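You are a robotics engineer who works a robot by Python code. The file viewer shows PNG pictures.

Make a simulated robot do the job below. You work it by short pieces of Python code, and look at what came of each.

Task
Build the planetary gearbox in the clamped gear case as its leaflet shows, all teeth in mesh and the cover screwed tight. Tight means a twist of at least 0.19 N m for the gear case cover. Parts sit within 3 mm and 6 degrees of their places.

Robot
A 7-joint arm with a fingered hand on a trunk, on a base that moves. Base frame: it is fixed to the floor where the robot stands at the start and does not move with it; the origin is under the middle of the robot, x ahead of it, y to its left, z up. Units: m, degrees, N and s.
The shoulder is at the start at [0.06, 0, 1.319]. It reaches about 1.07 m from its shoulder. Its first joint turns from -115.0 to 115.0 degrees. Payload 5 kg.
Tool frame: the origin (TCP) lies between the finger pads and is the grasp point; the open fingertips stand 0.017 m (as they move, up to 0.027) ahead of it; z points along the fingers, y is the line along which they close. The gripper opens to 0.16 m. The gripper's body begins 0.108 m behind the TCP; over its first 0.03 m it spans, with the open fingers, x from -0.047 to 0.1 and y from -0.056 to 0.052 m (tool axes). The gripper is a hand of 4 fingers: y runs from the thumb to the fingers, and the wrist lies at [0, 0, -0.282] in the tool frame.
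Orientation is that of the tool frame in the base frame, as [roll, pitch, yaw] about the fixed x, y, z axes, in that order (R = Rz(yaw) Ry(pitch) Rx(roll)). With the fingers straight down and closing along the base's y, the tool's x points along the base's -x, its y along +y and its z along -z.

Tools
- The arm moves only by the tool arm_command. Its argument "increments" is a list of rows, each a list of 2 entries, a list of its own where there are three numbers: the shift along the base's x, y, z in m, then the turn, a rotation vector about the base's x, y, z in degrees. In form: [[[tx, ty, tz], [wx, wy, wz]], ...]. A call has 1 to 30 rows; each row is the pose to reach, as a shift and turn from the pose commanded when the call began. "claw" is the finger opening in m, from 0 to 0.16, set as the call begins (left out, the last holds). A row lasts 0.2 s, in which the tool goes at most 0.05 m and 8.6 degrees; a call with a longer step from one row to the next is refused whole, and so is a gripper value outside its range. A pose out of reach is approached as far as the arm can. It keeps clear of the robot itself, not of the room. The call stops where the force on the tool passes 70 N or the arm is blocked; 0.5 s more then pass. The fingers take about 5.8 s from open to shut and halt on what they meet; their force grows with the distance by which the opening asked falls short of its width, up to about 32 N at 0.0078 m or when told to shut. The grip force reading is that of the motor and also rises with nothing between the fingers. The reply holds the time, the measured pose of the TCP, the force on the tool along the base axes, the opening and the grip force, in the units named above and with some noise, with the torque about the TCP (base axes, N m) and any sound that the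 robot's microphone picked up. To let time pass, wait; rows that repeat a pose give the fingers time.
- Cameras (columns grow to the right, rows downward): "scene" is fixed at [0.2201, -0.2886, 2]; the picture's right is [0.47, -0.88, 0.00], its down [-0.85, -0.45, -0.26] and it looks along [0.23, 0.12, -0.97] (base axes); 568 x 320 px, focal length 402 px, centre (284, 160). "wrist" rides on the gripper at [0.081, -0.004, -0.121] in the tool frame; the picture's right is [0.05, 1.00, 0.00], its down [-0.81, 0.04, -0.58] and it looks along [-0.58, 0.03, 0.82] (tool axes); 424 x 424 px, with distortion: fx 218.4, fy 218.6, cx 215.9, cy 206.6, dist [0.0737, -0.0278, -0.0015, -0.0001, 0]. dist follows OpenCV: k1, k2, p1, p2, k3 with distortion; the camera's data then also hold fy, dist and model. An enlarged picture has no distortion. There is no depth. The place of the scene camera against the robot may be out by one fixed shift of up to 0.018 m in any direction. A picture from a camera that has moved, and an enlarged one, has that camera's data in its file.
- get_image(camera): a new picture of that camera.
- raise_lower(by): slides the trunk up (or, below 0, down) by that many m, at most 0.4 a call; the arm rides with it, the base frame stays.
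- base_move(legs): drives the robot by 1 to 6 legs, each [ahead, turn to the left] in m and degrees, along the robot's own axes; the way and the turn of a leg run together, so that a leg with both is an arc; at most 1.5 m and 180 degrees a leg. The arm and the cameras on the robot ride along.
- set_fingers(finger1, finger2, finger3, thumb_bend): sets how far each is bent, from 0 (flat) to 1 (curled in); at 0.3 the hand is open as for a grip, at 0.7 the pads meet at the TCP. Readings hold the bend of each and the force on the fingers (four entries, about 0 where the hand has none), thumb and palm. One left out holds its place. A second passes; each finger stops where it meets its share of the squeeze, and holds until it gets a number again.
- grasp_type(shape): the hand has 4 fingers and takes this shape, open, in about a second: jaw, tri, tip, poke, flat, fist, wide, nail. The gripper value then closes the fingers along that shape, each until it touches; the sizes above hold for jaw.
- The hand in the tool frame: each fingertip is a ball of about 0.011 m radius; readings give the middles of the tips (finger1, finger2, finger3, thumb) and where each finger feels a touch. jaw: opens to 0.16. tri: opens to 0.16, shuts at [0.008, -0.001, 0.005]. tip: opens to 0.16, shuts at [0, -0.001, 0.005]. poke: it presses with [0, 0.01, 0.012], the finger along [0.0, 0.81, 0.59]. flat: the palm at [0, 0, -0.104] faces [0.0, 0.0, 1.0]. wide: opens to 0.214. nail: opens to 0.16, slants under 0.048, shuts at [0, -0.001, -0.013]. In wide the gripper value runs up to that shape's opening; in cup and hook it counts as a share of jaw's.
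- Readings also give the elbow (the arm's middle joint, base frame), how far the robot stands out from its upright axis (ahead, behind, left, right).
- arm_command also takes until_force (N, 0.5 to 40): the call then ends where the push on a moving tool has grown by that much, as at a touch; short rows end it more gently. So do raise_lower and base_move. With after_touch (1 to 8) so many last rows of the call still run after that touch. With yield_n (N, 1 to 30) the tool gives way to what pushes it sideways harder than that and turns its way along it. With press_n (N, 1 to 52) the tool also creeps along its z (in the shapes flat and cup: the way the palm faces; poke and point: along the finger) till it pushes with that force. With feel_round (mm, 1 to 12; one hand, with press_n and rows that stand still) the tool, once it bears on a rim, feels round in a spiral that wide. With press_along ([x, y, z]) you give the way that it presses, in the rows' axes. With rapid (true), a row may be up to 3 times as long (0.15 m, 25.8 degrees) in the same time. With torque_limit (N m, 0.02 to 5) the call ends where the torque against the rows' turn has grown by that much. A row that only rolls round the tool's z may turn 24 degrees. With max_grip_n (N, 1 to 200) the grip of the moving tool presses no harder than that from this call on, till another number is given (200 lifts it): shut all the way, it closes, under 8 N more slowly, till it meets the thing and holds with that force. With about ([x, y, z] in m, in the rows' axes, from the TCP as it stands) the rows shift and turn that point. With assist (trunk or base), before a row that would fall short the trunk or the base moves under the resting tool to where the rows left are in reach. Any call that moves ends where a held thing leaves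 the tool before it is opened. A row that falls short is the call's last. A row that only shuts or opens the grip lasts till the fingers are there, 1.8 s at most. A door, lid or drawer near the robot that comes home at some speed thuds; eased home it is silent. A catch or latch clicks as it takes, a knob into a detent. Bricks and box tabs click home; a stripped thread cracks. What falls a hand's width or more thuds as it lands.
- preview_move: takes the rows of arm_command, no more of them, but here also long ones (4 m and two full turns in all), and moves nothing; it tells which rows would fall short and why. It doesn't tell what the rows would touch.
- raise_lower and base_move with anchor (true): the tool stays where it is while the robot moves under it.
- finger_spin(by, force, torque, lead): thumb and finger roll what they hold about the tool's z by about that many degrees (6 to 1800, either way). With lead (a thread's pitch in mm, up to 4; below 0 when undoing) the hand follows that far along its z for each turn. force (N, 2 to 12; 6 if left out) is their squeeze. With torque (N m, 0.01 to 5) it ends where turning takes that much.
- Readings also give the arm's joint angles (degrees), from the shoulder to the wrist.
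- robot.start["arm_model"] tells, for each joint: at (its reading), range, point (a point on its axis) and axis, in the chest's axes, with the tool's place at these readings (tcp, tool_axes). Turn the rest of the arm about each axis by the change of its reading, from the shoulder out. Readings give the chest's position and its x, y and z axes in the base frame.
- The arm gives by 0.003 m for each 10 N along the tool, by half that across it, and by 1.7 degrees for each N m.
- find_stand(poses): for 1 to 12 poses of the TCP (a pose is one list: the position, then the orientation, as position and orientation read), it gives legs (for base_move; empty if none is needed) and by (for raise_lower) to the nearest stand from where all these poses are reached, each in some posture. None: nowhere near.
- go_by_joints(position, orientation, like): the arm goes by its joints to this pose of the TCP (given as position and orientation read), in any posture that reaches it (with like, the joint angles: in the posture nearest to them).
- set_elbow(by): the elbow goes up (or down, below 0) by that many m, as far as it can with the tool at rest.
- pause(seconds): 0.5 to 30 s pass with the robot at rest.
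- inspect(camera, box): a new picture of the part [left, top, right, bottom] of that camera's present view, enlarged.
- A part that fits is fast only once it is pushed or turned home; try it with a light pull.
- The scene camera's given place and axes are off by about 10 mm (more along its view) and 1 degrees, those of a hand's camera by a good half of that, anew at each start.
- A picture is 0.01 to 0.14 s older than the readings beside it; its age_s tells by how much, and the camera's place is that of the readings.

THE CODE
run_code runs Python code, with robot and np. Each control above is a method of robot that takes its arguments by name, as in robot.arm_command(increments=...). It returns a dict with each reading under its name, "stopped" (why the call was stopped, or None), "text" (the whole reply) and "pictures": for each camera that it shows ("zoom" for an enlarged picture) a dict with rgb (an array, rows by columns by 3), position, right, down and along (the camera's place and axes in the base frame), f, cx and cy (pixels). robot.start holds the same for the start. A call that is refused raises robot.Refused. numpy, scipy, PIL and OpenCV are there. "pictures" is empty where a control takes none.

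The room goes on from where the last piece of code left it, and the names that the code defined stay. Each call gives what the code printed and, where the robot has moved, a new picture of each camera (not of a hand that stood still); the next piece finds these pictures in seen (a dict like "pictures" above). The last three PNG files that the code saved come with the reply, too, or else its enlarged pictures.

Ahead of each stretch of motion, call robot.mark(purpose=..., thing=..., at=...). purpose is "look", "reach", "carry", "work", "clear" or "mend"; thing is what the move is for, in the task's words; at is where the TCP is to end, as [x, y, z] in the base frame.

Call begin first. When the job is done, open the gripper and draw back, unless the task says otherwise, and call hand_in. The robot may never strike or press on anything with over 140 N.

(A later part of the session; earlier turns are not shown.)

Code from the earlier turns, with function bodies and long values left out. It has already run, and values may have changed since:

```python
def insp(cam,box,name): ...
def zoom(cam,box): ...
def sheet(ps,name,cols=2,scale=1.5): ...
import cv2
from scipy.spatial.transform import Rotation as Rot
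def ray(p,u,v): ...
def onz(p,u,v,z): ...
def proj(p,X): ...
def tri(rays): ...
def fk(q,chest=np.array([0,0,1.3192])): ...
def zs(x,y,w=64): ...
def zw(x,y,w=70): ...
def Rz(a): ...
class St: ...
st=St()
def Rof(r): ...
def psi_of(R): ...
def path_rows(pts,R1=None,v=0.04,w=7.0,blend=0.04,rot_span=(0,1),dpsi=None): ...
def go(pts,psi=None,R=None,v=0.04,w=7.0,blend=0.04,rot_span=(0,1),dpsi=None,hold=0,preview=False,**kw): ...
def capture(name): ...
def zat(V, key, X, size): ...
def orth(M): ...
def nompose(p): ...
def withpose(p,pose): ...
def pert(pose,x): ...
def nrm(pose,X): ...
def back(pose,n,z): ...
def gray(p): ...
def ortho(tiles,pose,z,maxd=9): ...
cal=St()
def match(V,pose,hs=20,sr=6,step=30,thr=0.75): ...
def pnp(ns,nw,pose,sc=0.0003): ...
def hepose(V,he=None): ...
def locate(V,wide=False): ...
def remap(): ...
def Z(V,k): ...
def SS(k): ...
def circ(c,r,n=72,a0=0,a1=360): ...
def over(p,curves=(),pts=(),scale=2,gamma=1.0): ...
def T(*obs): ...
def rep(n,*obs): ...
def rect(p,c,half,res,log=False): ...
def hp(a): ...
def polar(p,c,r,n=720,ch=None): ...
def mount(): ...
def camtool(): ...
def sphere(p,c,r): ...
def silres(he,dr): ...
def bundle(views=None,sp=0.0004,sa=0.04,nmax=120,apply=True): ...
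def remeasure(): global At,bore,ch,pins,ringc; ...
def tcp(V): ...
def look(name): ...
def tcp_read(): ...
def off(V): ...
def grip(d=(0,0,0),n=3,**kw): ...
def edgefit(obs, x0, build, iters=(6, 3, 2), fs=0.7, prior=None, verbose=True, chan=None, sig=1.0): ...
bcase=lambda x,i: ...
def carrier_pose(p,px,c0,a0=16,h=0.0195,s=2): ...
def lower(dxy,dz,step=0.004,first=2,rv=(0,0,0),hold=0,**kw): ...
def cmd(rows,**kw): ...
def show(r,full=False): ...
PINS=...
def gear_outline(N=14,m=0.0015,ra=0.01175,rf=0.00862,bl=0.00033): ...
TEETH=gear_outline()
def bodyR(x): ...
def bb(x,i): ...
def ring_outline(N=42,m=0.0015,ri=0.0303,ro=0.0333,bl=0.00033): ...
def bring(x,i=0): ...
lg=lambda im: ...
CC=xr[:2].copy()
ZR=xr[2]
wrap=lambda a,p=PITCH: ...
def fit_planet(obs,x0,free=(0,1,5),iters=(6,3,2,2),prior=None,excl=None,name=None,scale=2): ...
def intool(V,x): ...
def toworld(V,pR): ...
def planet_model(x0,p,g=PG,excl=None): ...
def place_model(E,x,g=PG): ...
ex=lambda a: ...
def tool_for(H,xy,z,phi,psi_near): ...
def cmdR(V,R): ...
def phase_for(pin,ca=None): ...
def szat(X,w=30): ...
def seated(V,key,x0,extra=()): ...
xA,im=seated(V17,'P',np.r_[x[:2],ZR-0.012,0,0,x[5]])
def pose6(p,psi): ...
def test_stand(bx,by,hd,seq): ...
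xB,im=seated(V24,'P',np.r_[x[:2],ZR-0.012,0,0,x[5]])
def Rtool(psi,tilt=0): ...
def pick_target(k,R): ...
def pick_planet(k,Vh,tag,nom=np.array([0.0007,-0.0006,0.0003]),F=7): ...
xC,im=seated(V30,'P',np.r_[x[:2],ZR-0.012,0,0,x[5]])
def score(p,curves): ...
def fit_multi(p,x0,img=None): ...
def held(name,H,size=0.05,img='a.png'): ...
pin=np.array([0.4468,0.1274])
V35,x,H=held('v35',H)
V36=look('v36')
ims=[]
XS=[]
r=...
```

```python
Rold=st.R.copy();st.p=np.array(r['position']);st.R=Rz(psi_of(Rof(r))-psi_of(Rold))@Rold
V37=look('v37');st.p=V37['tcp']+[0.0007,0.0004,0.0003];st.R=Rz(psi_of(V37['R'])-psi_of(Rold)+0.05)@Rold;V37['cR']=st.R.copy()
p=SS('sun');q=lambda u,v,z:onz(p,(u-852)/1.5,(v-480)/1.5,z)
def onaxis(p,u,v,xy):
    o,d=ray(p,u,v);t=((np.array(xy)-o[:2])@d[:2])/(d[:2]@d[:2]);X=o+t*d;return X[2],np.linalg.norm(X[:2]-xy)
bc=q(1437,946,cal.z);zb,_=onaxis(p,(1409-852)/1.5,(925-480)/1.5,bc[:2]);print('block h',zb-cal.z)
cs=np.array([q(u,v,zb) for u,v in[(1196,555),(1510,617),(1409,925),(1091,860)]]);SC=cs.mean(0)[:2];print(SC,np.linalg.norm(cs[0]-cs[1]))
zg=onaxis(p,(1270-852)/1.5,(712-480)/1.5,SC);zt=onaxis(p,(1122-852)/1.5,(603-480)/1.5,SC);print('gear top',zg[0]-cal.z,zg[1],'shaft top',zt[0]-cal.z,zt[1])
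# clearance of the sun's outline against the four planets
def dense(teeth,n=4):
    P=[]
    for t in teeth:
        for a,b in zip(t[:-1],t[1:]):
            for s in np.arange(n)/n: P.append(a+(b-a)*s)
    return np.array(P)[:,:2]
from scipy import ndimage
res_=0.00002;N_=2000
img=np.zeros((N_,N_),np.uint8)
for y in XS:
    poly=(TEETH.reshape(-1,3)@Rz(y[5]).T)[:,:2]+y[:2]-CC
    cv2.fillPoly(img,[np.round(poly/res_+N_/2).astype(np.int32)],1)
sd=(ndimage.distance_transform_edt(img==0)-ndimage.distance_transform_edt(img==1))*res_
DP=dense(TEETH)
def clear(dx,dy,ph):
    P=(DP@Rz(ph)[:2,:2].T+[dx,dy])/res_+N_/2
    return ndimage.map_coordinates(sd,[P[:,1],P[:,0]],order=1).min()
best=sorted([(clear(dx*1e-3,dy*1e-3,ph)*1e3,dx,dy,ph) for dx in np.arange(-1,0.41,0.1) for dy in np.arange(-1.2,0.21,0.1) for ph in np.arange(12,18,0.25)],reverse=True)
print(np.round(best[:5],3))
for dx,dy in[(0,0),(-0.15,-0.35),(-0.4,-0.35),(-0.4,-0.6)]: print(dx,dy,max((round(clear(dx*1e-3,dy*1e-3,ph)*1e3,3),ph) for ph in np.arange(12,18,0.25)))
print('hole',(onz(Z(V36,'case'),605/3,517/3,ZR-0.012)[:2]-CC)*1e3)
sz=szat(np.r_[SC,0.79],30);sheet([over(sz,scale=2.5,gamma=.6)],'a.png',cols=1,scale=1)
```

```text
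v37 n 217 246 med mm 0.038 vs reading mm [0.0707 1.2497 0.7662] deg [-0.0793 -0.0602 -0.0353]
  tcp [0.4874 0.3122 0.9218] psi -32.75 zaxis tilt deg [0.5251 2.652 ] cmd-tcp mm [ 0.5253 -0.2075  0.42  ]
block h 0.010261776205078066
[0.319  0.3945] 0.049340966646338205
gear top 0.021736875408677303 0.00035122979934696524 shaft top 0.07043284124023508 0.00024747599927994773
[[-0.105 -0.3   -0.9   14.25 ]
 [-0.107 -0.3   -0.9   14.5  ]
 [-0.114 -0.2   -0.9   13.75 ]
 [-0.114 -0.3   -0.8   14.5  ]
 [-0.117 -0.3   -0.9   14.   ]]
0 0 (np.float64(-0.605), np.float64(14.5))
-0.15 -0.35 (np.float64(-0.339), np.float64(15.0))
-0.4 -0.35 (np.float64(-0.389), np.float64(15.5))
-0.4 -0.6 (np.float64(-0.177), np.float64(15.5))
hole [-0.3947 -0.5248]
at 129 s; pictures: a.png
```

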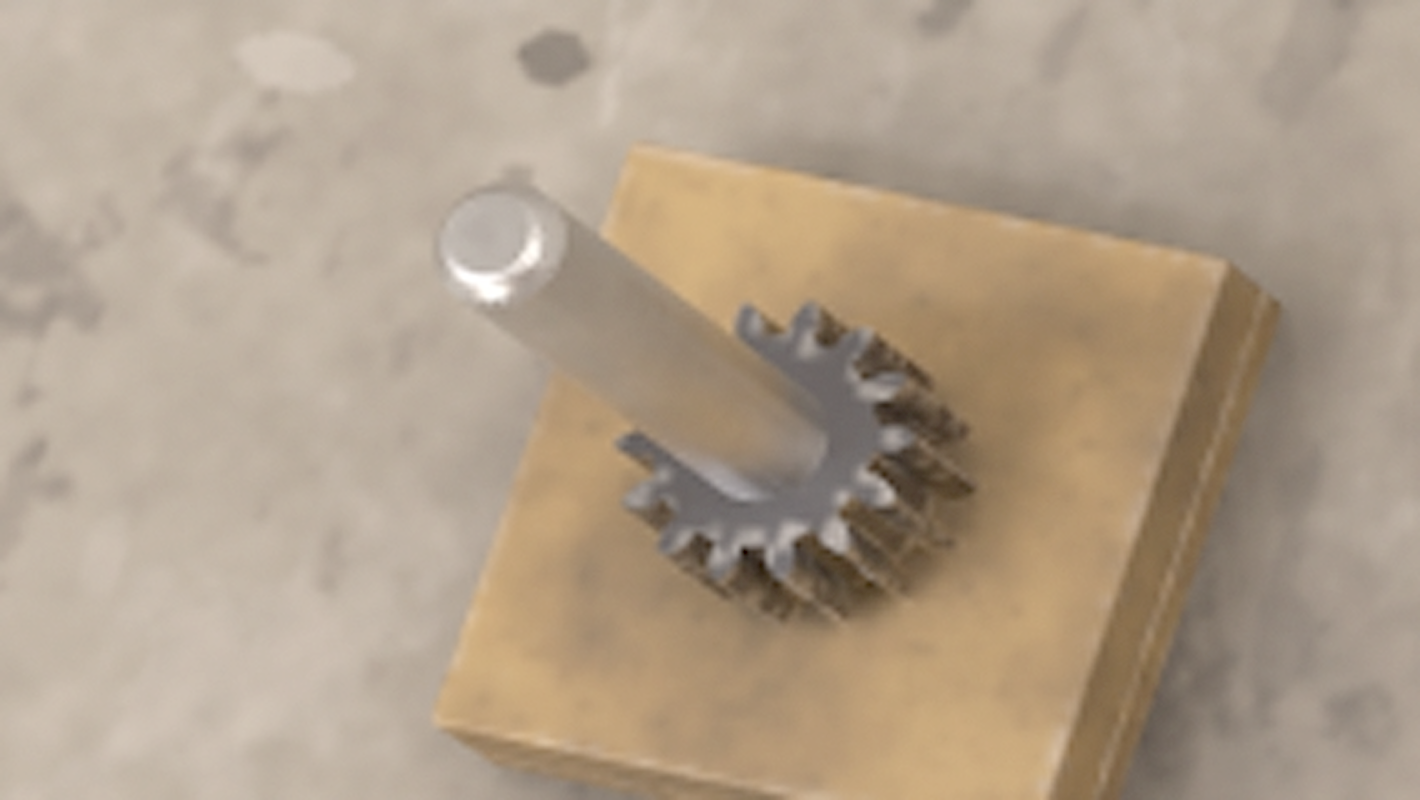

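```python
SUNT=np.r_[CC+[-0.00035,-0.00075]];SUNPH=14.8
R=Rtool(17,0.3);tgt=np.r_[SC,cal.z+0.056]
pts=[np.r_[tgt[:2],0.895],tgt+[0.0007,0.0004,0.018]]
go(pts,R=R,v=0.03,blend=0.04,rot_span=(0,0.8),hold=2,preview=True)
r=go(pts,R=R,v=0.03,blend=0.04,rot_span=(0,0.8),hold=2)
V38=look('v38')
zat(V38,'S',np.r_[SC,cal.z+0.045],0.07);zat(V38,'G',np.r_[SC,cal.z+0.018],0.045)
sheet([over(Z(V38,'S'),[circ(np.r_[SC,cal.z+0.07],0.0035)],gamma=.7),over(Z(V38,'G'),[t@Rz(16.1).T+np.r_[SC,cal.z+0.022] for t in TEETH],gamma=.6)],'a.png',scale=1)
```

```text
13 every row is in reach
fingertips at the last pose, as now bent (base frame): [[0.254, 0.505, 0.846], [0.312, 0.416, 0.824], [0.312, 0.52, 0.843], [0.327, 0.37, 0.828]]
{'stopped': None, 't': 131.9, 'position': [0.3185, 0.3953, 0.8317], 'orientation': [-179.7, -0.4, -163.2], 'ft_force': [0.2, -0.5, -0.1], 'mean force': [0.33, 0.22, -0.21], 'moment': [0.02, -0.06, 0.05], 'grip_width': 0.0255, 'finger_force': 0.0, 'finger forces': [0.0, 0.0, 0.0, 0.0, 0.1, 0.1], 'fingertips': [[0.0299, 0.1251, -0.0147], [-0.0002, 0.0231, 0.0072], [-0.03, 0.1225, -0.0123], [0.0003, -0.0256, 0.0034]], 'joint angles': [-5.1, 57.7, 16.8, 125.2, -99.4, 16.7, 6.3], "joints allow a turn about the tool's z of": [210.0, -260.0], 'stops so far': 1}
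v38 n 285 306 med mm 0.046 vs reading mm [ 0.2279 -0.4367  0.2782] deg [ 0.086  -0.0664  0.1095]
  tcp [0.318  0.3944 0.8303] psi 16.69 zaxis tilt deg [-0.3115 -0.334 ] cmd-tcp mm [1.7255 0.4405 1.499 ]
at 132 s; pictures: scene, wrist, a.png
```

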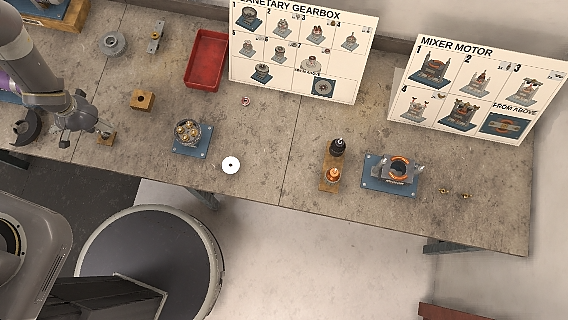

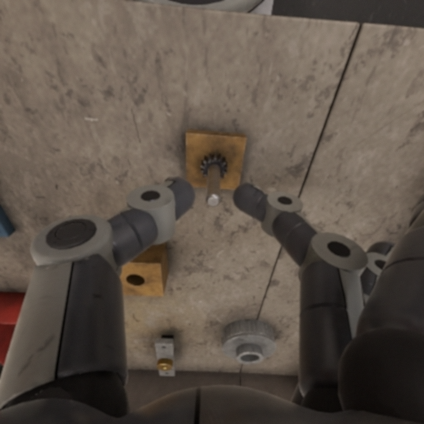

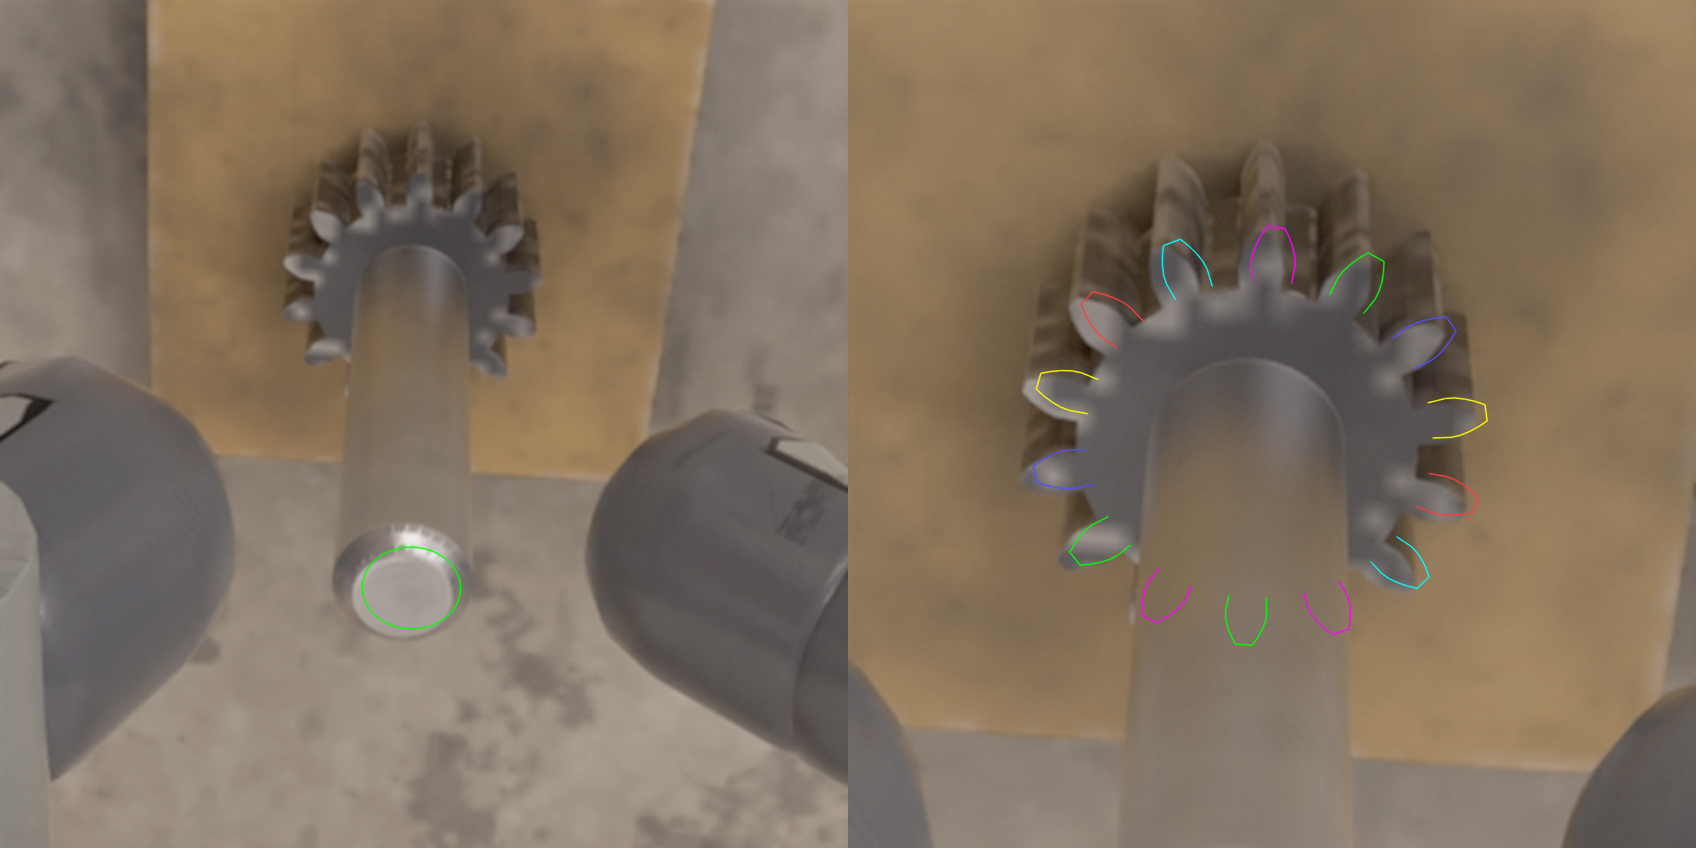

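```python
zat(V38,'cover',[0.6,0.56,0.78],0.13)
SG=dict(L=0.060,rt=0.0035,rs=0.005)
def sun_model(x0,p,amax=110,top=True):
    o=bodyR(x0).T@(p['position']-x0[:3]);az=np.degrees(np.arctan2(o[1],o[0]));E=[]
    for k,t in enumerate(TEETH):
        a=(k*360/14-az+180)%360-180
        if abs(a)<amax: E.append(('g',t))
        if abs(a)<40: E.append(('u',t[4:10] if abs(a)<20 else (t[3:8] if a>0 else t[6:11])))
    if top: E.append(('t',circ([0,0,0],1,50)))
    E.append(('s',circ([0,0,0],1,25,az-70,az+70)))
    return E
def sun_place(E,x,g=SG):
    R=bodyR(x);out=[]
    for k,C in E:
        P={'g':lambda:C+[0,0,0.012],'u':lambda:C,'t':lambda:C*g['rt']+[0,0,g['L']],'s':lambda:C*g['rs']+[0,0,0.012]}[k]()
        out.append((P@R.T+x[:3],0))
    return out
top=rep('top',(Z(V38,'S'),402,596,2),(SS('sun'),1122-852,603-480,1.5))
x0=np.r_[top[:2],cal.z+0.010,0,0,16.1];obs=[Z(V38,'S'),Z(V38,'G'),SS('sun')]
Es=[sun_model(x0,p,top=(i!=1)) for i,p in enumerate(obs)]
bs=lambda x,i:sun_place(Es[i],np.r_[x[:3],0,0,x[3]],dict(L=x[4],rt=x[5],rs=x[6]))
y=edgefit(obs,[*x0[:3],16.1,top[2]-x0[2],0.0035,0.005],bs,iters=(5,3,2,2));print(y*1e3,y[2]-cal.z)
SG.update(L=y[4],rt=y[5],rs=y[6]);PS=np.r_[y[:3],0,0,y[3]]
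sheet([over(p,[c for c,_ in bs(y,i)],gamma=.7) for i,p in enumerate(obs[:2])],'a.png',scale=1)
sheet([over(Z(V38,'cover'),gamma=.7),over(SS('cover'),gamma=.7,scale=1.5)],'b.png',scale=1)
```

```text
top [0.3192 0.3939 0.829 ] h 71.22 [0.09 0.09]
fit [ 0.3188  0.3938  0.7695 16.1237  0.0599  0.0035  0.0051] med px 0.26
[  318.8115   393.7566   769.4824 16123.6955    59.897      3.5313     5.0581] 0.011678838913933398
at 132 s; pictures: a.png, b.png
```

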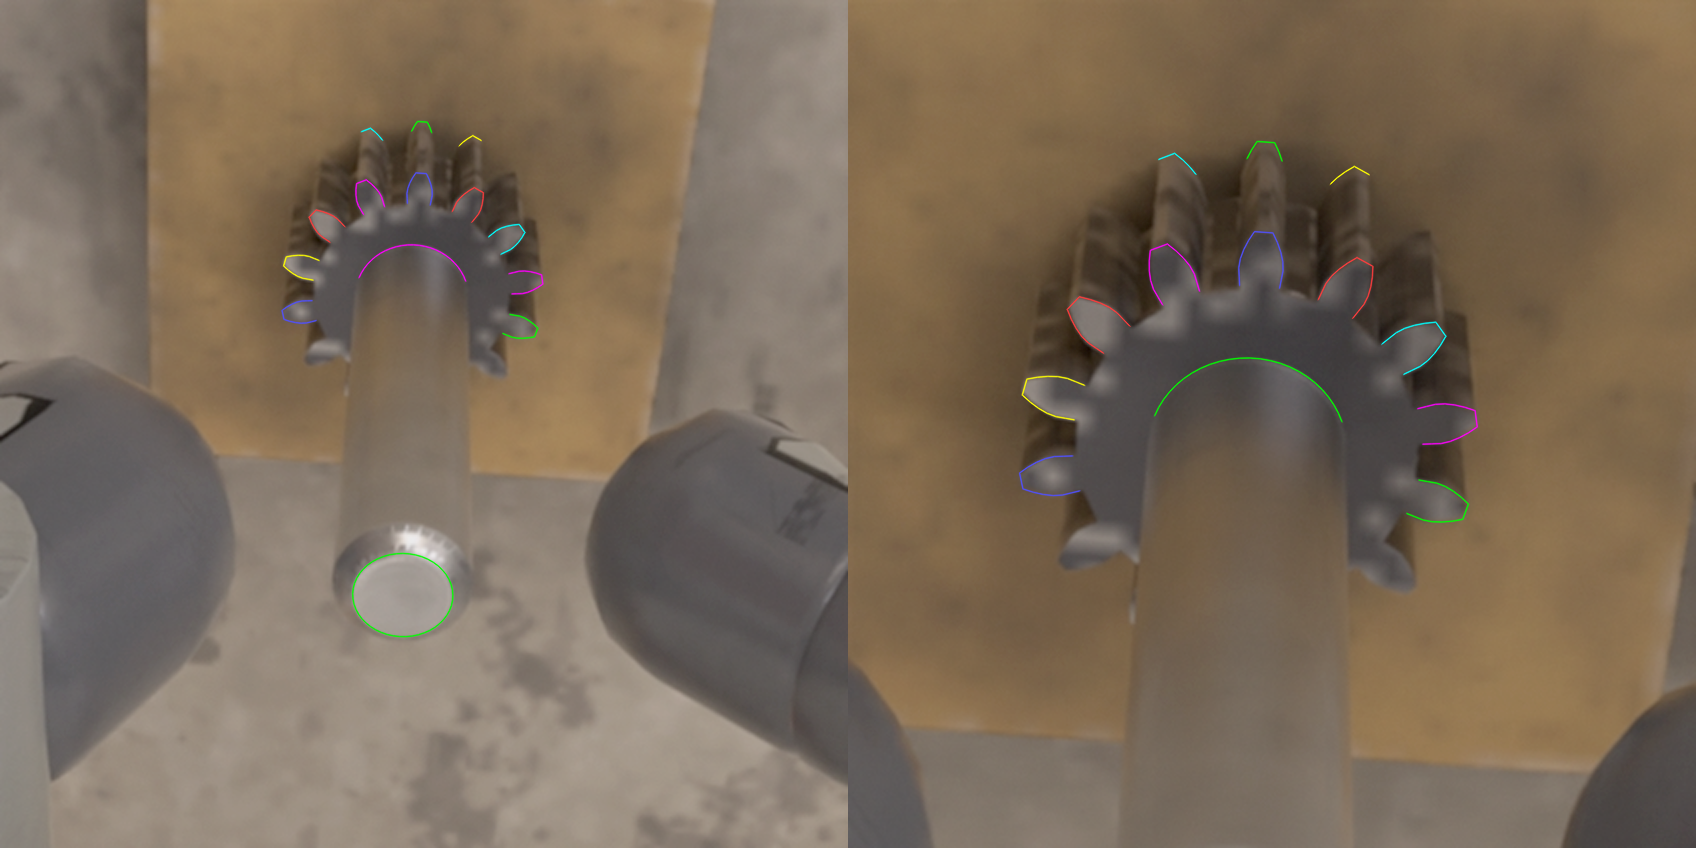

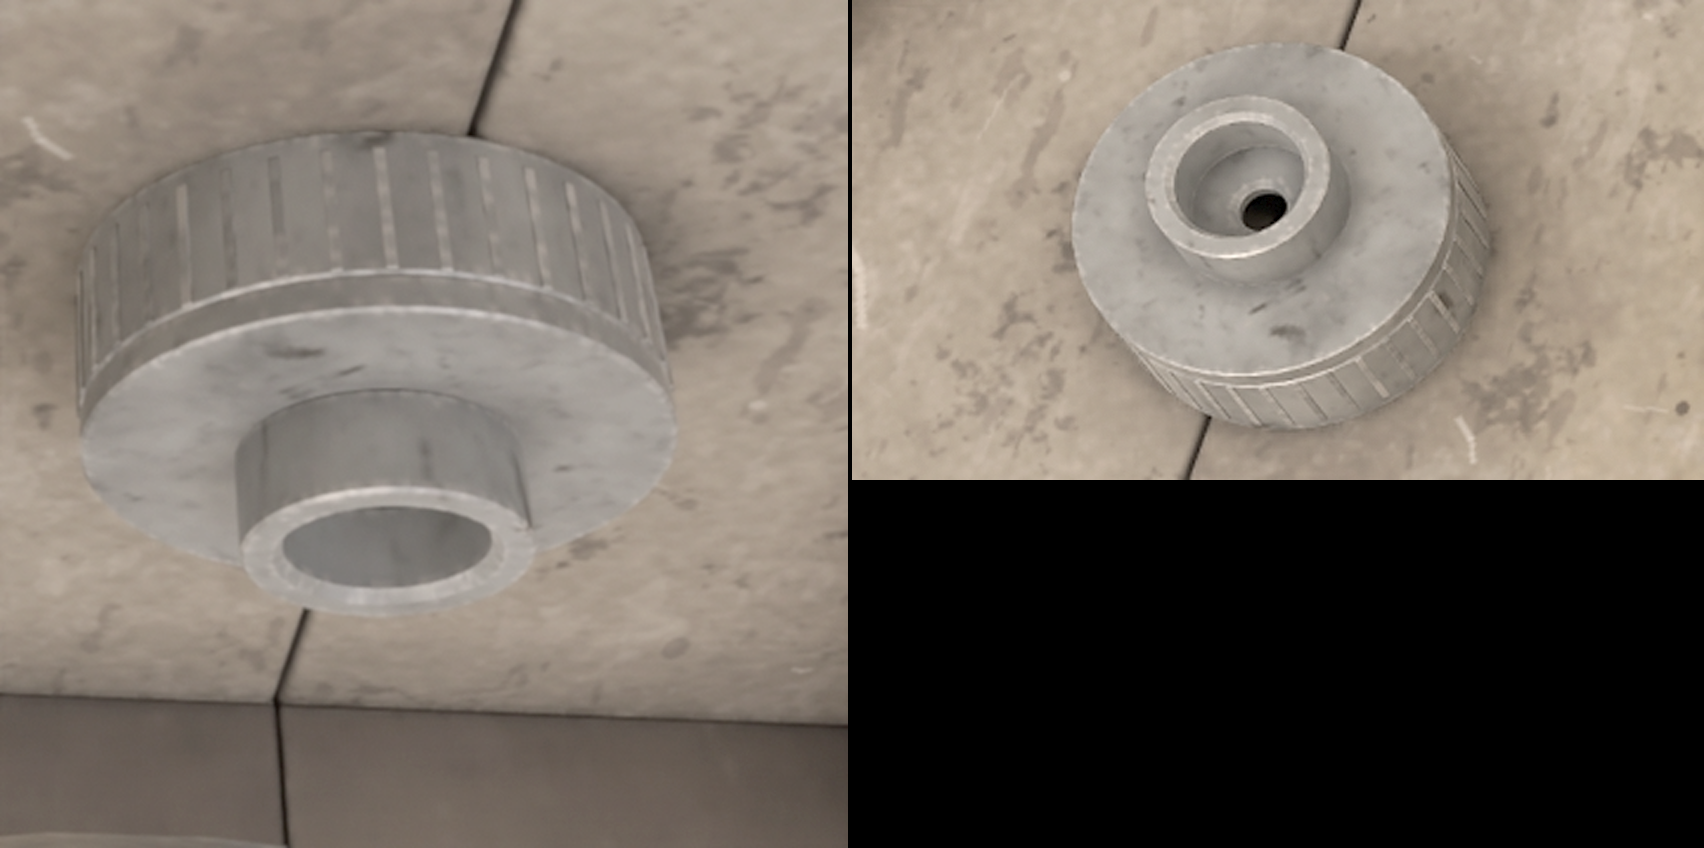

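```python
def fit_sun(obs,x0,img=None,prior=None,multi=True,amax=110):
    res=[]
    for dph in ((-5,-2.5,0,2.5,5) if multi else (0,)):
        for d in (((0,0),(1,0),(-1,0),(0,1),(0,-1)) if multi else ((0,0),)):
            x=np.array(x0,float);x[5]+=dph;x[:2]+=np.array(d)*0.0007
            Es=[sun_model(x,p,amax) for p in obs]
            x=edgefit(obs,x,lambda y,i:sun_place(Es[i],y),iters=(9,6,3,2,2),verbose=False,chan=lambda im:1.5*im.mean(2),prior=prior)
            res.append((np.mean([score(p,sun_place(E,x)) for p,E in zip(obs,Es)]),x))
    res.sort(key=lambda a:-a[0]);x=np.median([a[1] for a in res if a[0]>res[0][0]*0.985],0)
    print('scores',np.round([a[0] for a in res[:8]],2))
    if img: sheet([over(p,[c for c,_ in sun_place(sun_model(x,p,amax),x)],gamma=.7,scale=2.5) for p in obs],img,scale=1,cols=len(obs))
    return x
def held_sun(name,H,img='a.png'):
    V=look(name);x0=toworld(V,H)
    zat(V,'S',x0[:3]+[0,0,0.032],0.055)
    x=fit_sun([Z(V,'S')],x0,img);H2=intool(V,x)
    print('expected',x0,'\nseen    ',x,'in tool',H2[0]);return V,x,H2
tgt=np.r_[PS[:2]-(V38['R']@[0,-0.0005,0.005])[:2],PS[2]+0.047]
d=tgt+0.7*np.array([0.0007,0.0005,0.0005])+0.3*(st.p-V38['tcp'])-st.p
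r=lower(d[:2],d[2],step=0.006,first=1,hold=1,claw=0.02)
V=look('v39a');d=tgt-V['tcp'];print('error',d*1e3)
if np.abs(d).max()<0.002:
    r=grip(np.r_[0.8*d[:2],0],n=4,claw=0.0,max_grip_n=10)
    V=look('v39');V39,x,H=held_sun('v39b',intool(V,PS),'b.png')
    if st.last['finger_force']>4 and abs(H[0][0])<0.0015:
        robot.mark(purpose='carry',thing='sun gear',at=[float(SUNT[0]),float(SUNT[1]),float(ZR+0.035)])
        r=cmd([[[0,0,z],[0,0,0]] for z in (0.001,0.004,0.009,0.014,0.016)]);show(r)
        V40,x,H=held_sun('v40',H)
```

```text
{'stopped': None, 't': 133.0, 'position': [0.3204, 0.3944, 0.8172], 'orientation': [-179.8, -0.4, -163.3], 'ft_force': [0.0, 0.2, -0.6], 'moment': [0.03, -0.02, 0.0], 'grip_width': 0.0203, 'finger_force': 0.1, 'finger forces': [0.0, 0.0, 0.1, 0.0, 0.0, 0.0], 'fingertips': [[0.0301, 0.122, -0.0117], [-0.0006, 0.0206, 0.0051], [-0.03, 0.1185, -0.0101], [0.0001, -0.0229, 0.0042]], 'joint angles': [-5.0, 59.9, 16.6, 123.8, -102.9, 17.0, 9.1], "joints allow a turn about the tool's z of": [210.0, -250.0], 'stops so far': 1}
v39a n 242 256 med mm 0.040 vs reading mm [-0.5274  0.1529 -0.0091] deg [ 0.0667 -0.0412  0.0826]
  tcp [0.3195 0.3943 0.817 ] psi 16.67 zaxis tilt deg [-0.2856 -0.3208] cmd-tcp mm [0.1887 0.4322 0.324 ]
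error [-0.819  -0.0499 -0.4757]
{'stopped': None, 't': 135.1, 'position': [0.3192, 0.3946, 0.8161], 'orientation': [-179.8, -0.4, -163.3], 'ft_force': [-0.1, 0.0, 0.5], 'mean force': [-0.13, -0.02, -0.07], 'moment': [0.0, -0.02, -0.01], 'grip_width': 0.0066, 'finger_force': 9.8, 'finger forces': [0.0, 9.5, 0.0, 0.0, 9.2, 0.0], 'fingertips': [[0.03, 0.0991, 0.0034], [0.0005, 0.0134, 0.0052], [-0.0304, 0.1011, 0.0019], [-0.0001, -0.0154, 0.0044]], 'touch': [None, [0.0005, 0.0042, 0.006], None, [0.001, -0.005, 0.004]], 'joint angles': [-4.9, 59.9, 16.7, 124.0, -103.6, 17.1, 9.6], "joints allow a turn about the tool's z of": [210.0, -250.0], 'stops so far': 1}
v39 n 222 237 med mm 0.039 vs reading mm [-0.4251 -0.0835  0.096 ] deg [0.1703 0.0125 0.0492]
  tcp [0.3188 0.3941 0.8167] psi 16.68 zaxis tilt deg [-0.2851 -0.2839] cmd-tcp mm [0.2326 0.6426 0.602 ]
v39b n 222 236 med mm 0.037 vs reading mm [-0.4236 -0.0857  0.0985] deg [0.1712 0.0132 0.0487]
  tcp [0.3188 0.3941 0.8167] psi 16.68 zaxis tilt deg [-0.2858 -0.2831] cmd-tcp mm [0.2322 0.6438 0.5999]
scores [18.5  18.48 18.42 18.42 18.42 18.42 18.42 18.41]
expected [ 0.3188  0.3938  0.7695  0.0008  0.0007 16.1232] 
seen     [ 0.319   0.3933  0.7695 -1.2993 -0.2606 16.0491] in tool [-0.0002 -0.0006  0.0472]
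{'stopped': None, 't': 136.5, 'position': [0.318, 0.3932, 0.834], 'orientation': [-179.8, -0.3, -163.2], 'ft_force': [-0.5, -0.7, -0.7], 'moment': [0.03, 0.0, -0.01], 'grip_width': 0.0067, 'finger_force': 10.1, 'finger forces': [0.0, 9.5, 0.0, 0.0, 9.4, 0.0], 'fingertips': [[0.0298, 0.0957, 0.0045], [0.0005, 0.0134, 0.0052], [-0.0303, 0.0951, 0.0048], [-0.0001, -0.0154, 0.0044]], 'touch': [None, [0.0002, 0.0053, 0.0048], None, [0.0015, -0.0039, 0.004]], 'joint angles': [-5.0, 57.2, 16.8, 125.5, -99.1, 16.6, 6.1], "joints allow a turn about the tool's z of": [210.0, -260.0], 'stops so far': 1}
v40 n 244 260 med mm 0.044 vs reading mm [ 0.1458  0.3809 -0.152 ] deg [ 0.0372 -0.0622  0.0889]
  tcp [0.3178 0.3937 0.8332] psi 16.70 zaxis tilt deg [-0.2631 -0.2819] cmd-tcp mm [1.2248 1.0484 0.1187]
scores [18.99 18.99 18.99 18.99 18.98 18.98 18.97 18.97]
expected [ 0.318   0.3929  0.786  -1.298  -0.2835 16.0646] 
seen     [ 0.3182  0.3922  0.7861 -2.2543 -0.5875 16.0658] in tool [-0.0002 -0.0013  0.0471]
at 137 s; pictures: scene, wrist, b.png, a.png
```

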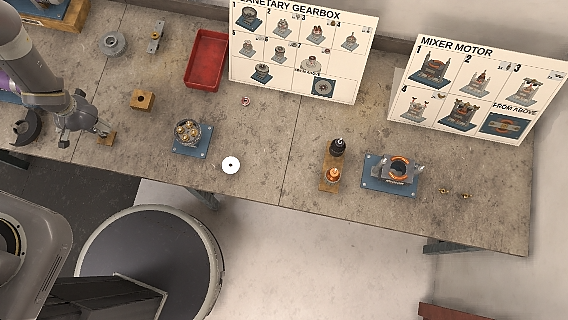

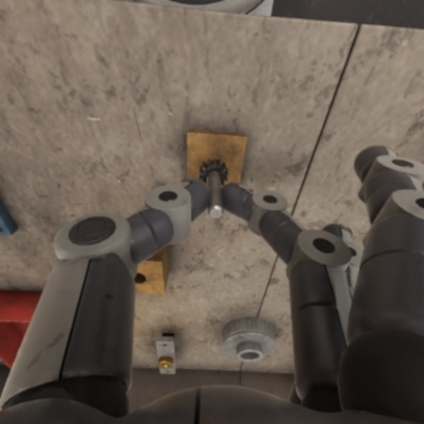

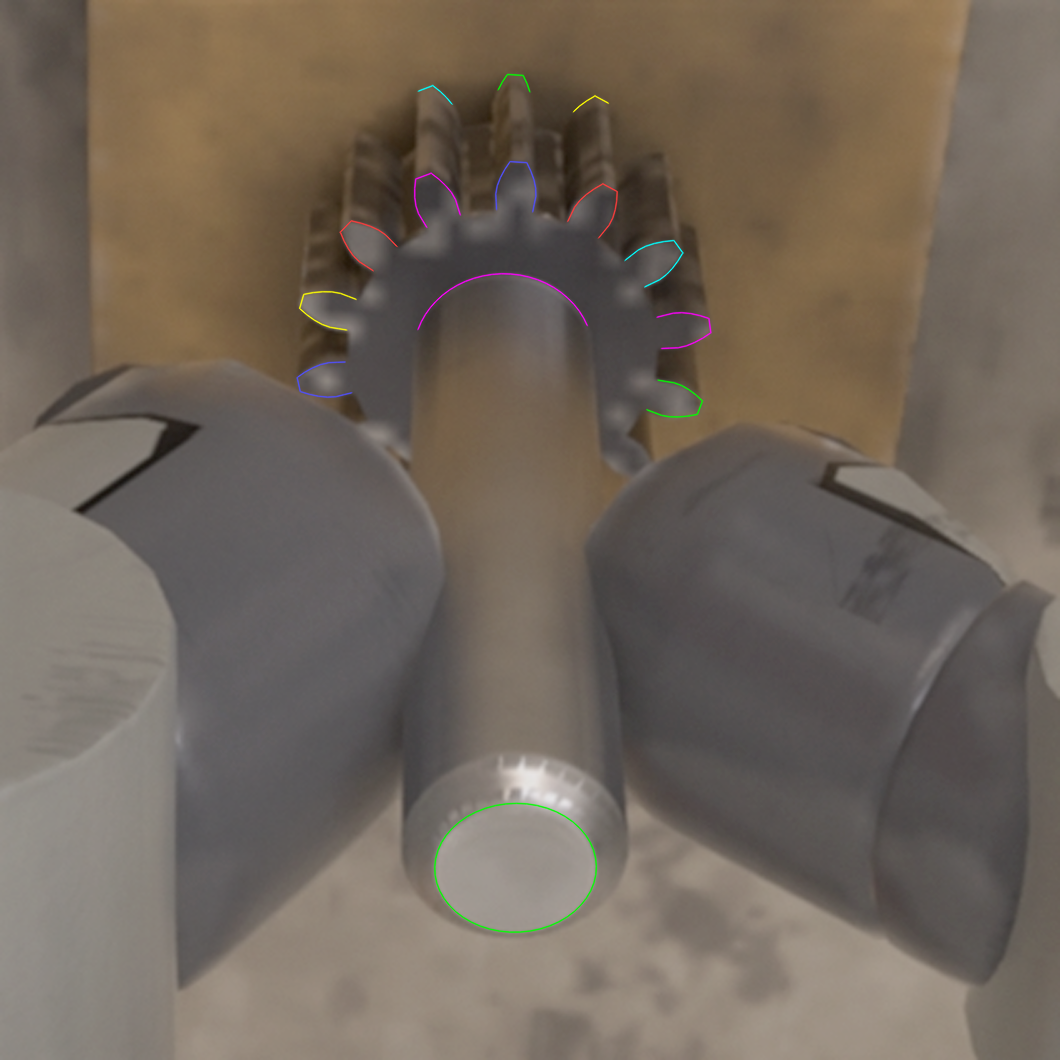

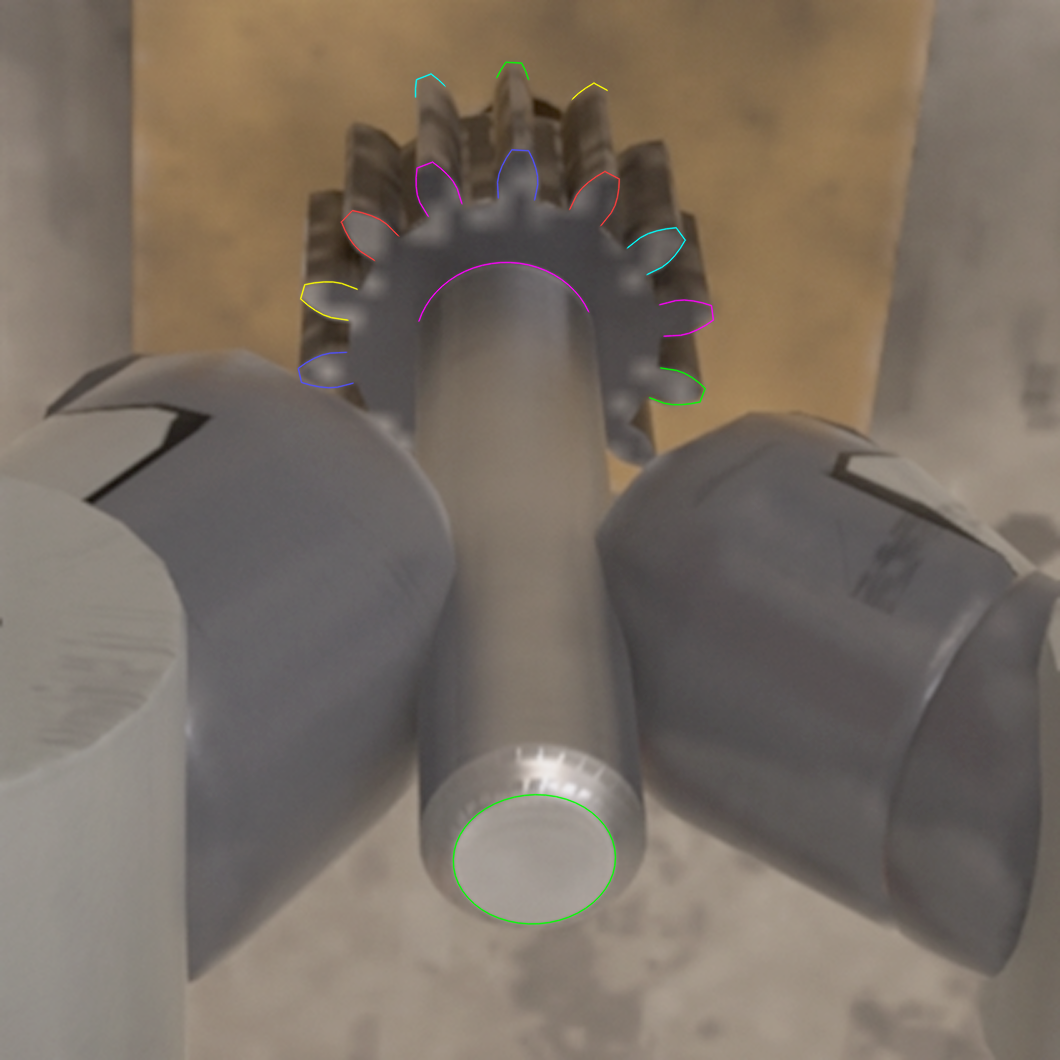

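```python
p,R=tool_for(H,SUNT,ZR+0.013,SUNPH,16);print(p,psi_of(R),np.degrees(R[:2,2]))
pts=[np.r_[st.p[:2],0.945],np.r_[p[:2],0.945],p+[0.0005,0.0005,0.0]]
r=go(pts,R=cmdR(V40,R),v=0.03,blend=0.05,rot_span=(0.2,0.9),hold=2)
V41,x,H=held_sun('v41',H)
print('to target mm',(SUNT-x[:2])*1e3,wrap(SUNPH-x[5]))
def correct(V,H,xy,z,phi,nom=None,mix=0.5):
    p,R=tool_for(H,xy,z,phi,psi_of(V['R']))
    o=st.p-V['tcp']
    if nom is not None: o=(1-mix)*o+mix*np.array(nom)
    return p+o-st.p,Rot.from_matrix(R@V['R'].T).as_rotvec(degrees=True)
d,rv=correct(V41,H,SUNT,ZR+0.0018,SUNPH,[0.0005,0.0005,0.0003],0.6);print(d*1e3,rv)
if np.abs(d[:2]).max()<0.003 and np.abs(rv).max()<4:
    r=lower(d[:2],d[2],step=0.003,first=1,rv=rv,hold=1,until_force=3)
    V42,x,H=held_sun('v42',H,'b.png');print('to target mm',(SUNT-x[:2])*1e3,wrap(SUNPH-x[5]),'above',(x[2]-ZR)*1e3)
    sz=szat(x[:3],36);sheet([over(sz,[c for c,_ in sun_place(sun_model(x,sz),x)],gamma=.7,scale=2.5)],'c.png',cols=1,scale=1)
```

```text
[0.4412 0.1468 0.9035] 15.442342871477646 [-0.8067  1.9902]
{'stopped': None, 't': 140.2, 'position': [0.4408, 0.1468, 0.9027], 'orientation': [178.2, 0.0, -164.4], 'ft_force': [0.6, -0.2, -1.0], 'mean force': [0.14, -0.07, -0.58], 'moment': [0.0, -0.01, -0.01], 'grip_width': 0.0067, 'finger_force': 10.3, 'finger forces': [0.0, 9.4, 0.0, 0.0, 9.4, 0.0], 'fingertips': [[0.0298, 0.0957, 0.0045], [0.0005, 0.0134, 0.0052], [-0.0303, 0.0951, 0.0048], [-0.0001, -0.0154, 0.0044]], 'touch': [None, [0.0008, 0.0048, 0.0048], None, [0.0017, -0.0031, 0.0035]], 'joint angles': [43.3, 53.1, 30.2, 117.0, -65.4, 30.8, -74.9], "joints allow a turn about the tool's z of": [360.0, -100.0], 'stops so far': 1}
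v41 n 231 296 med mm 0.049 vs reading mm [-0.851   0.0088 -0.4151] deg [-0.0017 -0.0194  0.0628]
  tcp [0.4404 0.147  0.9029] psi 15.53 zaxis tilt deg [-0.5102  1.8059] cmd-tcp mm [1.3516 0.247  0.5821]
scores [18.75 18.74 18.74 18.73 18.73 18.71 18.71 18.69]
expected [ 0.4405  0.1473  0.8558 -0.1833 -0.2996 14.8833] 
seen     [ 0.4406  0.1472  0.8556 -0.5197 -0.3369 14.8052] in tool [-0.0003 -0.0015  0.0473]
to target mm [0.4318 0.0308] -0.005160187135782479
[  0.1989  -0.2465 -10.5625] [ 0.5197  0.3369 -0.0052]
{'stopped': None, 't': 141.6, 'position': [0.4407, 0.1472, 0.8929], 'orientation': [177.4, -0.2, -164.4], 'ft_force': [-0.3, 0.1, -0.1], 'moment': [0.02, 0.01, 0.02], 'grip_width': 0.0067, 'finger_force': 9.9, 'finger forces': [0.1, 9.5, 0.0, 0.0, 9.4, 0.1], 'fingertips': [[0.0298, 0.0957, 0.0045], [0.0005, 0.0134, 0.0052], [-0.0303, 0.0951, 0.0048], [-0.0001, -0.0154, 0.0044]], 'touch': [None, [0.0009, 0.0062, 0.0054], None, [0.0005, -0.0041, 0.0037]], 'joint angles': [43.6, 54.8, 30.0, 115.9, -65.3, 30.6, -75.8], "joints allow a turn about the tool's z of": [360.0, -100.0], 'stops so far': 1}
v42 n 208 272 med mm 0.053 vs reading mm [-0.7515 -0.5746  0.0596] deg [0.1125 0.0768 0.0381]
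  tcp [0.4408 0.1464 0.8931] psi 15.53 zaxis tilt deg [-0.8936  2.505 ] cmd-tcp mm [ 1.0628  0.5971 -0.2196]
scores [19.48 19.48 19.48 19.47 19.46 19.46 19.46 19.46]
expected [ 0.4408  0.1472  0.8458  0.1801  0.0464 14.8133] 
seen     [ 0.4408  0.1471  0.8459  0.1789  0.0035 14.8824] in tool [-0.0003 -0.0015  0.0472]
to target mm [0.2717 0.0719] -0.0824470294176507 above 2.5176283761068063
at 142 s; pictures: scene, wrist, a.png, b.png, c.png
```

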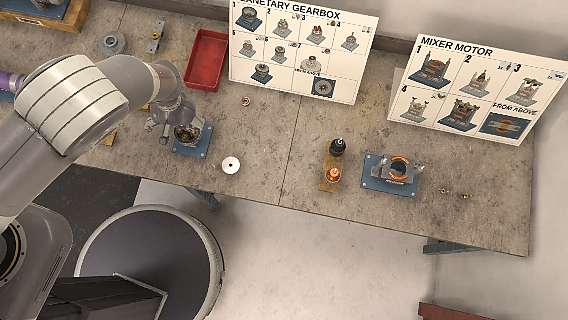

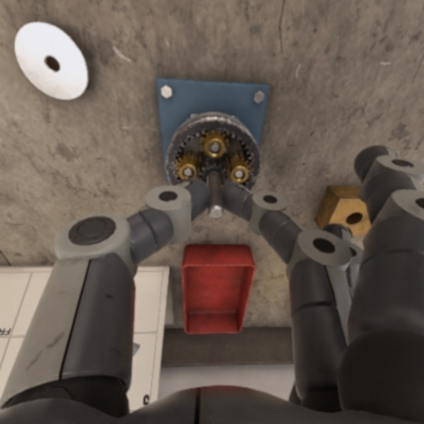

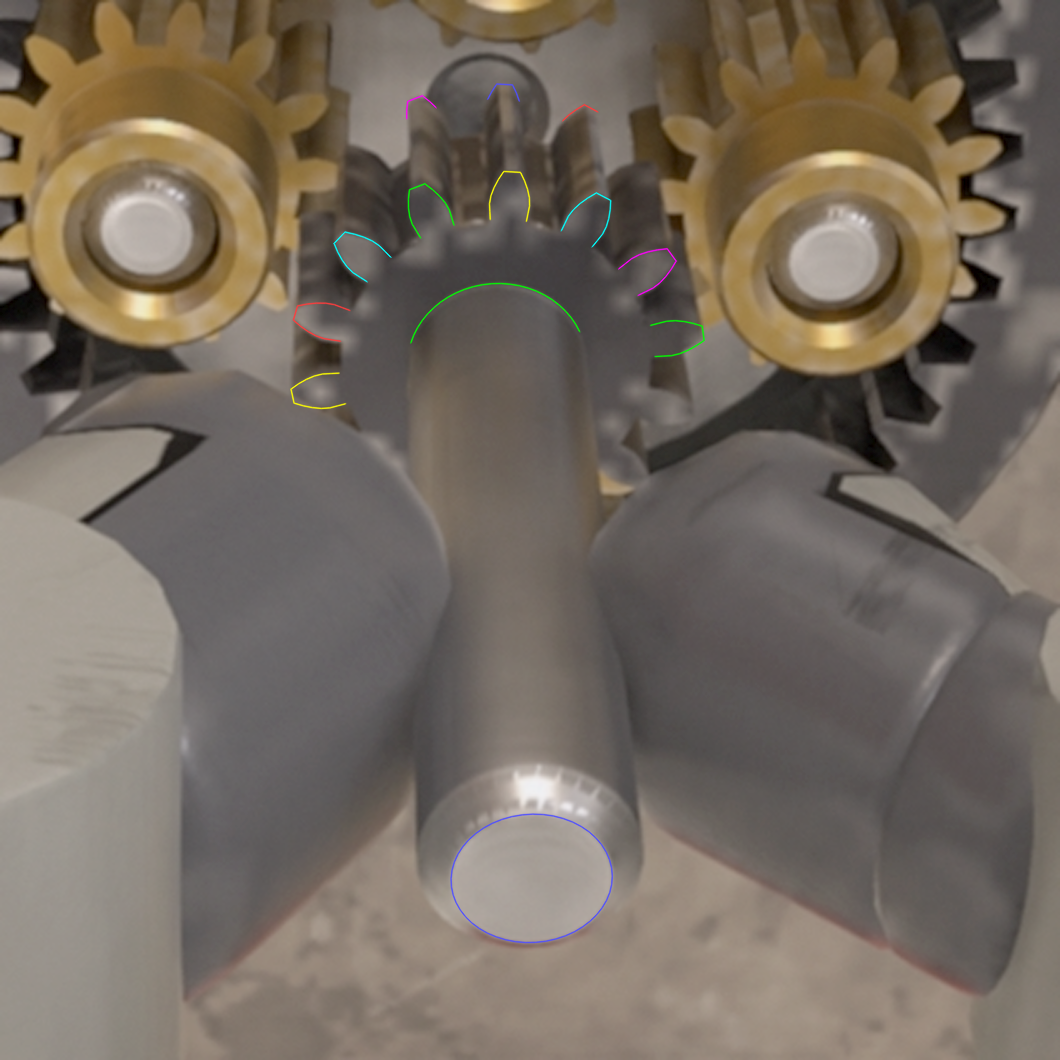

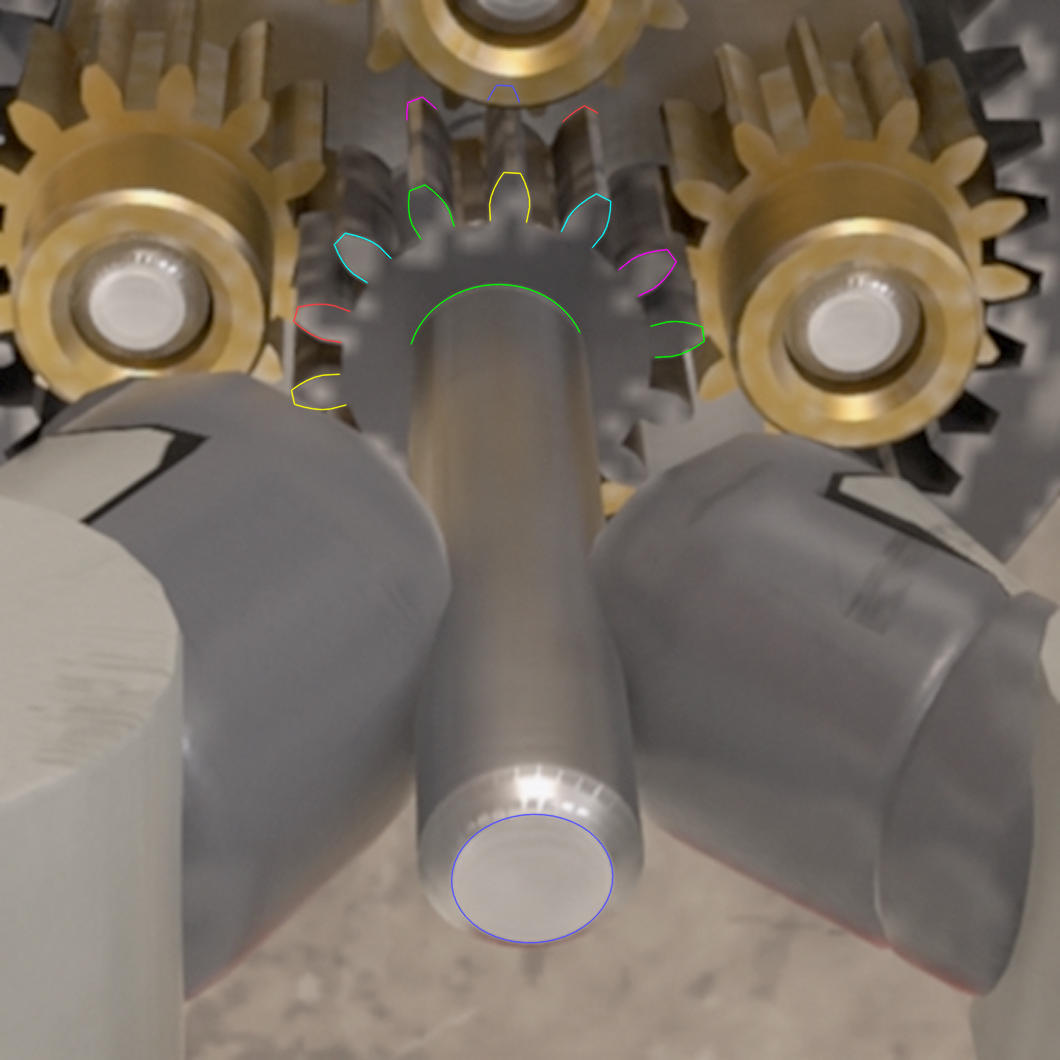

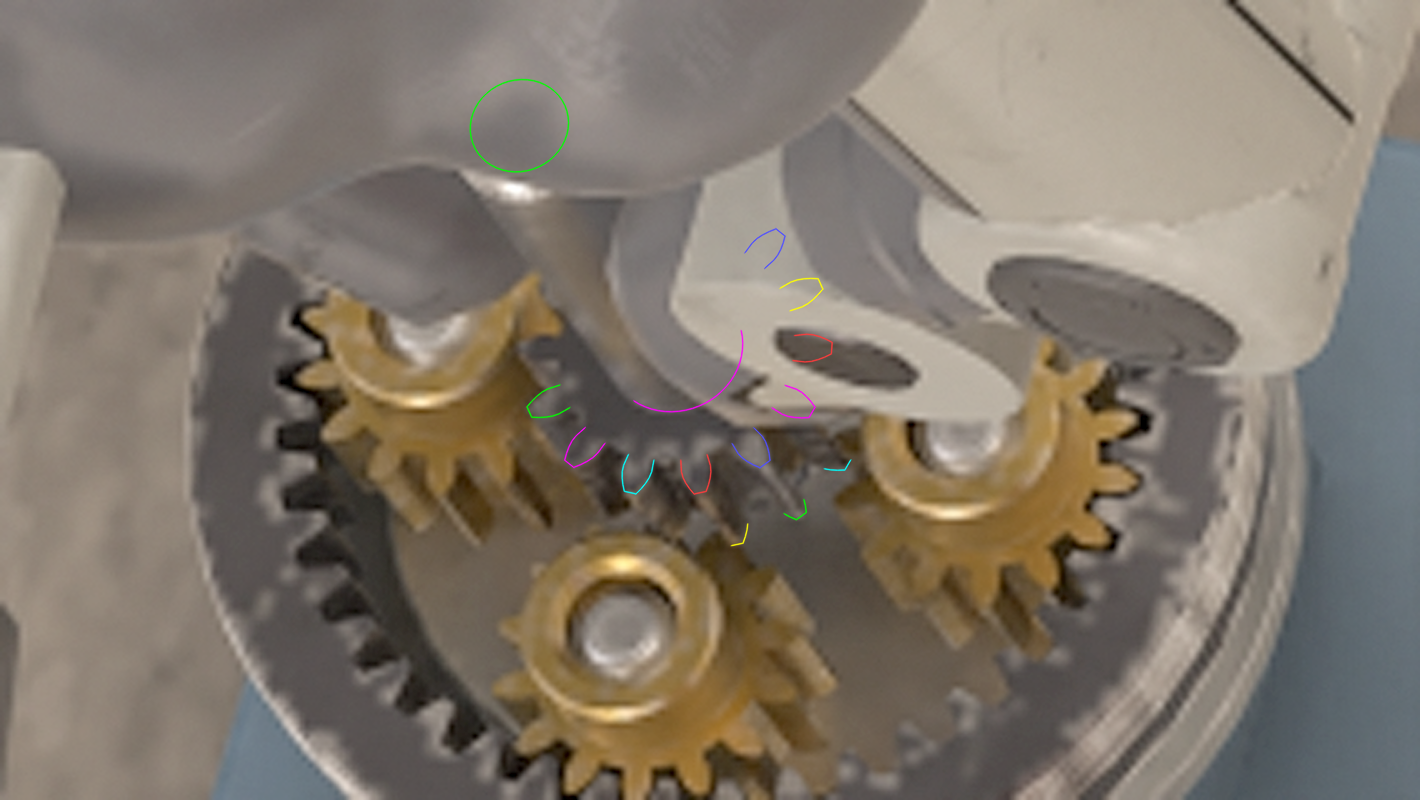

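```python
r=lower([0.0002,0.0],ZR-0.0125-x[2],step=0.0013,first=1,hold=1,until_force=5)
V43,x,H=held_sun('v43',H,'b.png');print('to target mm',(SUNT-x[:2])*1e3,wrap(SUNPH-x[5]),'above',(x[2]-ZR)*1e3)
sz=szat(x[:3],36);sheet([over(sz,[c for c,_ in sun_place(sun_model(x,sz),x)],gamma=.7,scale=2.5)],'c.png',cols=1,scale=1)
```

```text
{'stopped': None, 't': 144.4, 'position': [0.4418, 0.1477, 0.8783], 'orientation': [177.4, -0.2, -164.4], 'ft_force': [0.2, -0.7, 0.6], 'moment': [0.0, -0.02, -0.02], 'grip_width': 0.0067, 'finger_force': 10.1, 'finger forces': [0.0, 9.6, 0.1, 0.0, 9.5, 0.0], 'fingertips': [[0.0298, 0.0957, 0.0045], [0.0005, 0.0134, 0.0052], [-0.0303, 0.0951, 0.0048], [-0.0001, -0.0143, 0.0041]], 'touch': [None, [0.0005, 0.006, 0.0055], None, [0.0003, -0.0031, 0.0044]], 'joint angles': [42.4, 56.6, 28.5, 115.0, -66.2, 29.2, -74.4], "joints allow a turn about the tool's z of": [360.0, -100.0], 'stops so far': 1}
v43 n 182 230 med mm 0.048 vs reading mm [-0.7939  0.3122 -0.3055] deg [ 0.0691 -0.0647  0.0078]
  tcp [0.4411 0.1464 0.8778] psi 15.57 zaxis tilt deg [-0.9026  2.5164] cmd-tcp mm [1.0479 0.6315 0.1304]
scores [18.71 18.63 18.63 18.62 18.62 18.62 18.61 18.61]
expected [ 0.441   0.1471  0.8305  0.1909  0.0109 14.9219] 
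seen     [ 0.4414  0.1474  0.8303  0.4678 -0.2227 14.8141] in tool [-0.0007 -0.0013  0.0474]
to target mm [-0.3085 -0.2063] -0.014125229357015101 above -13.064274571707557
at 144 s; pictures: scene, wrist, b.png, c.png
```

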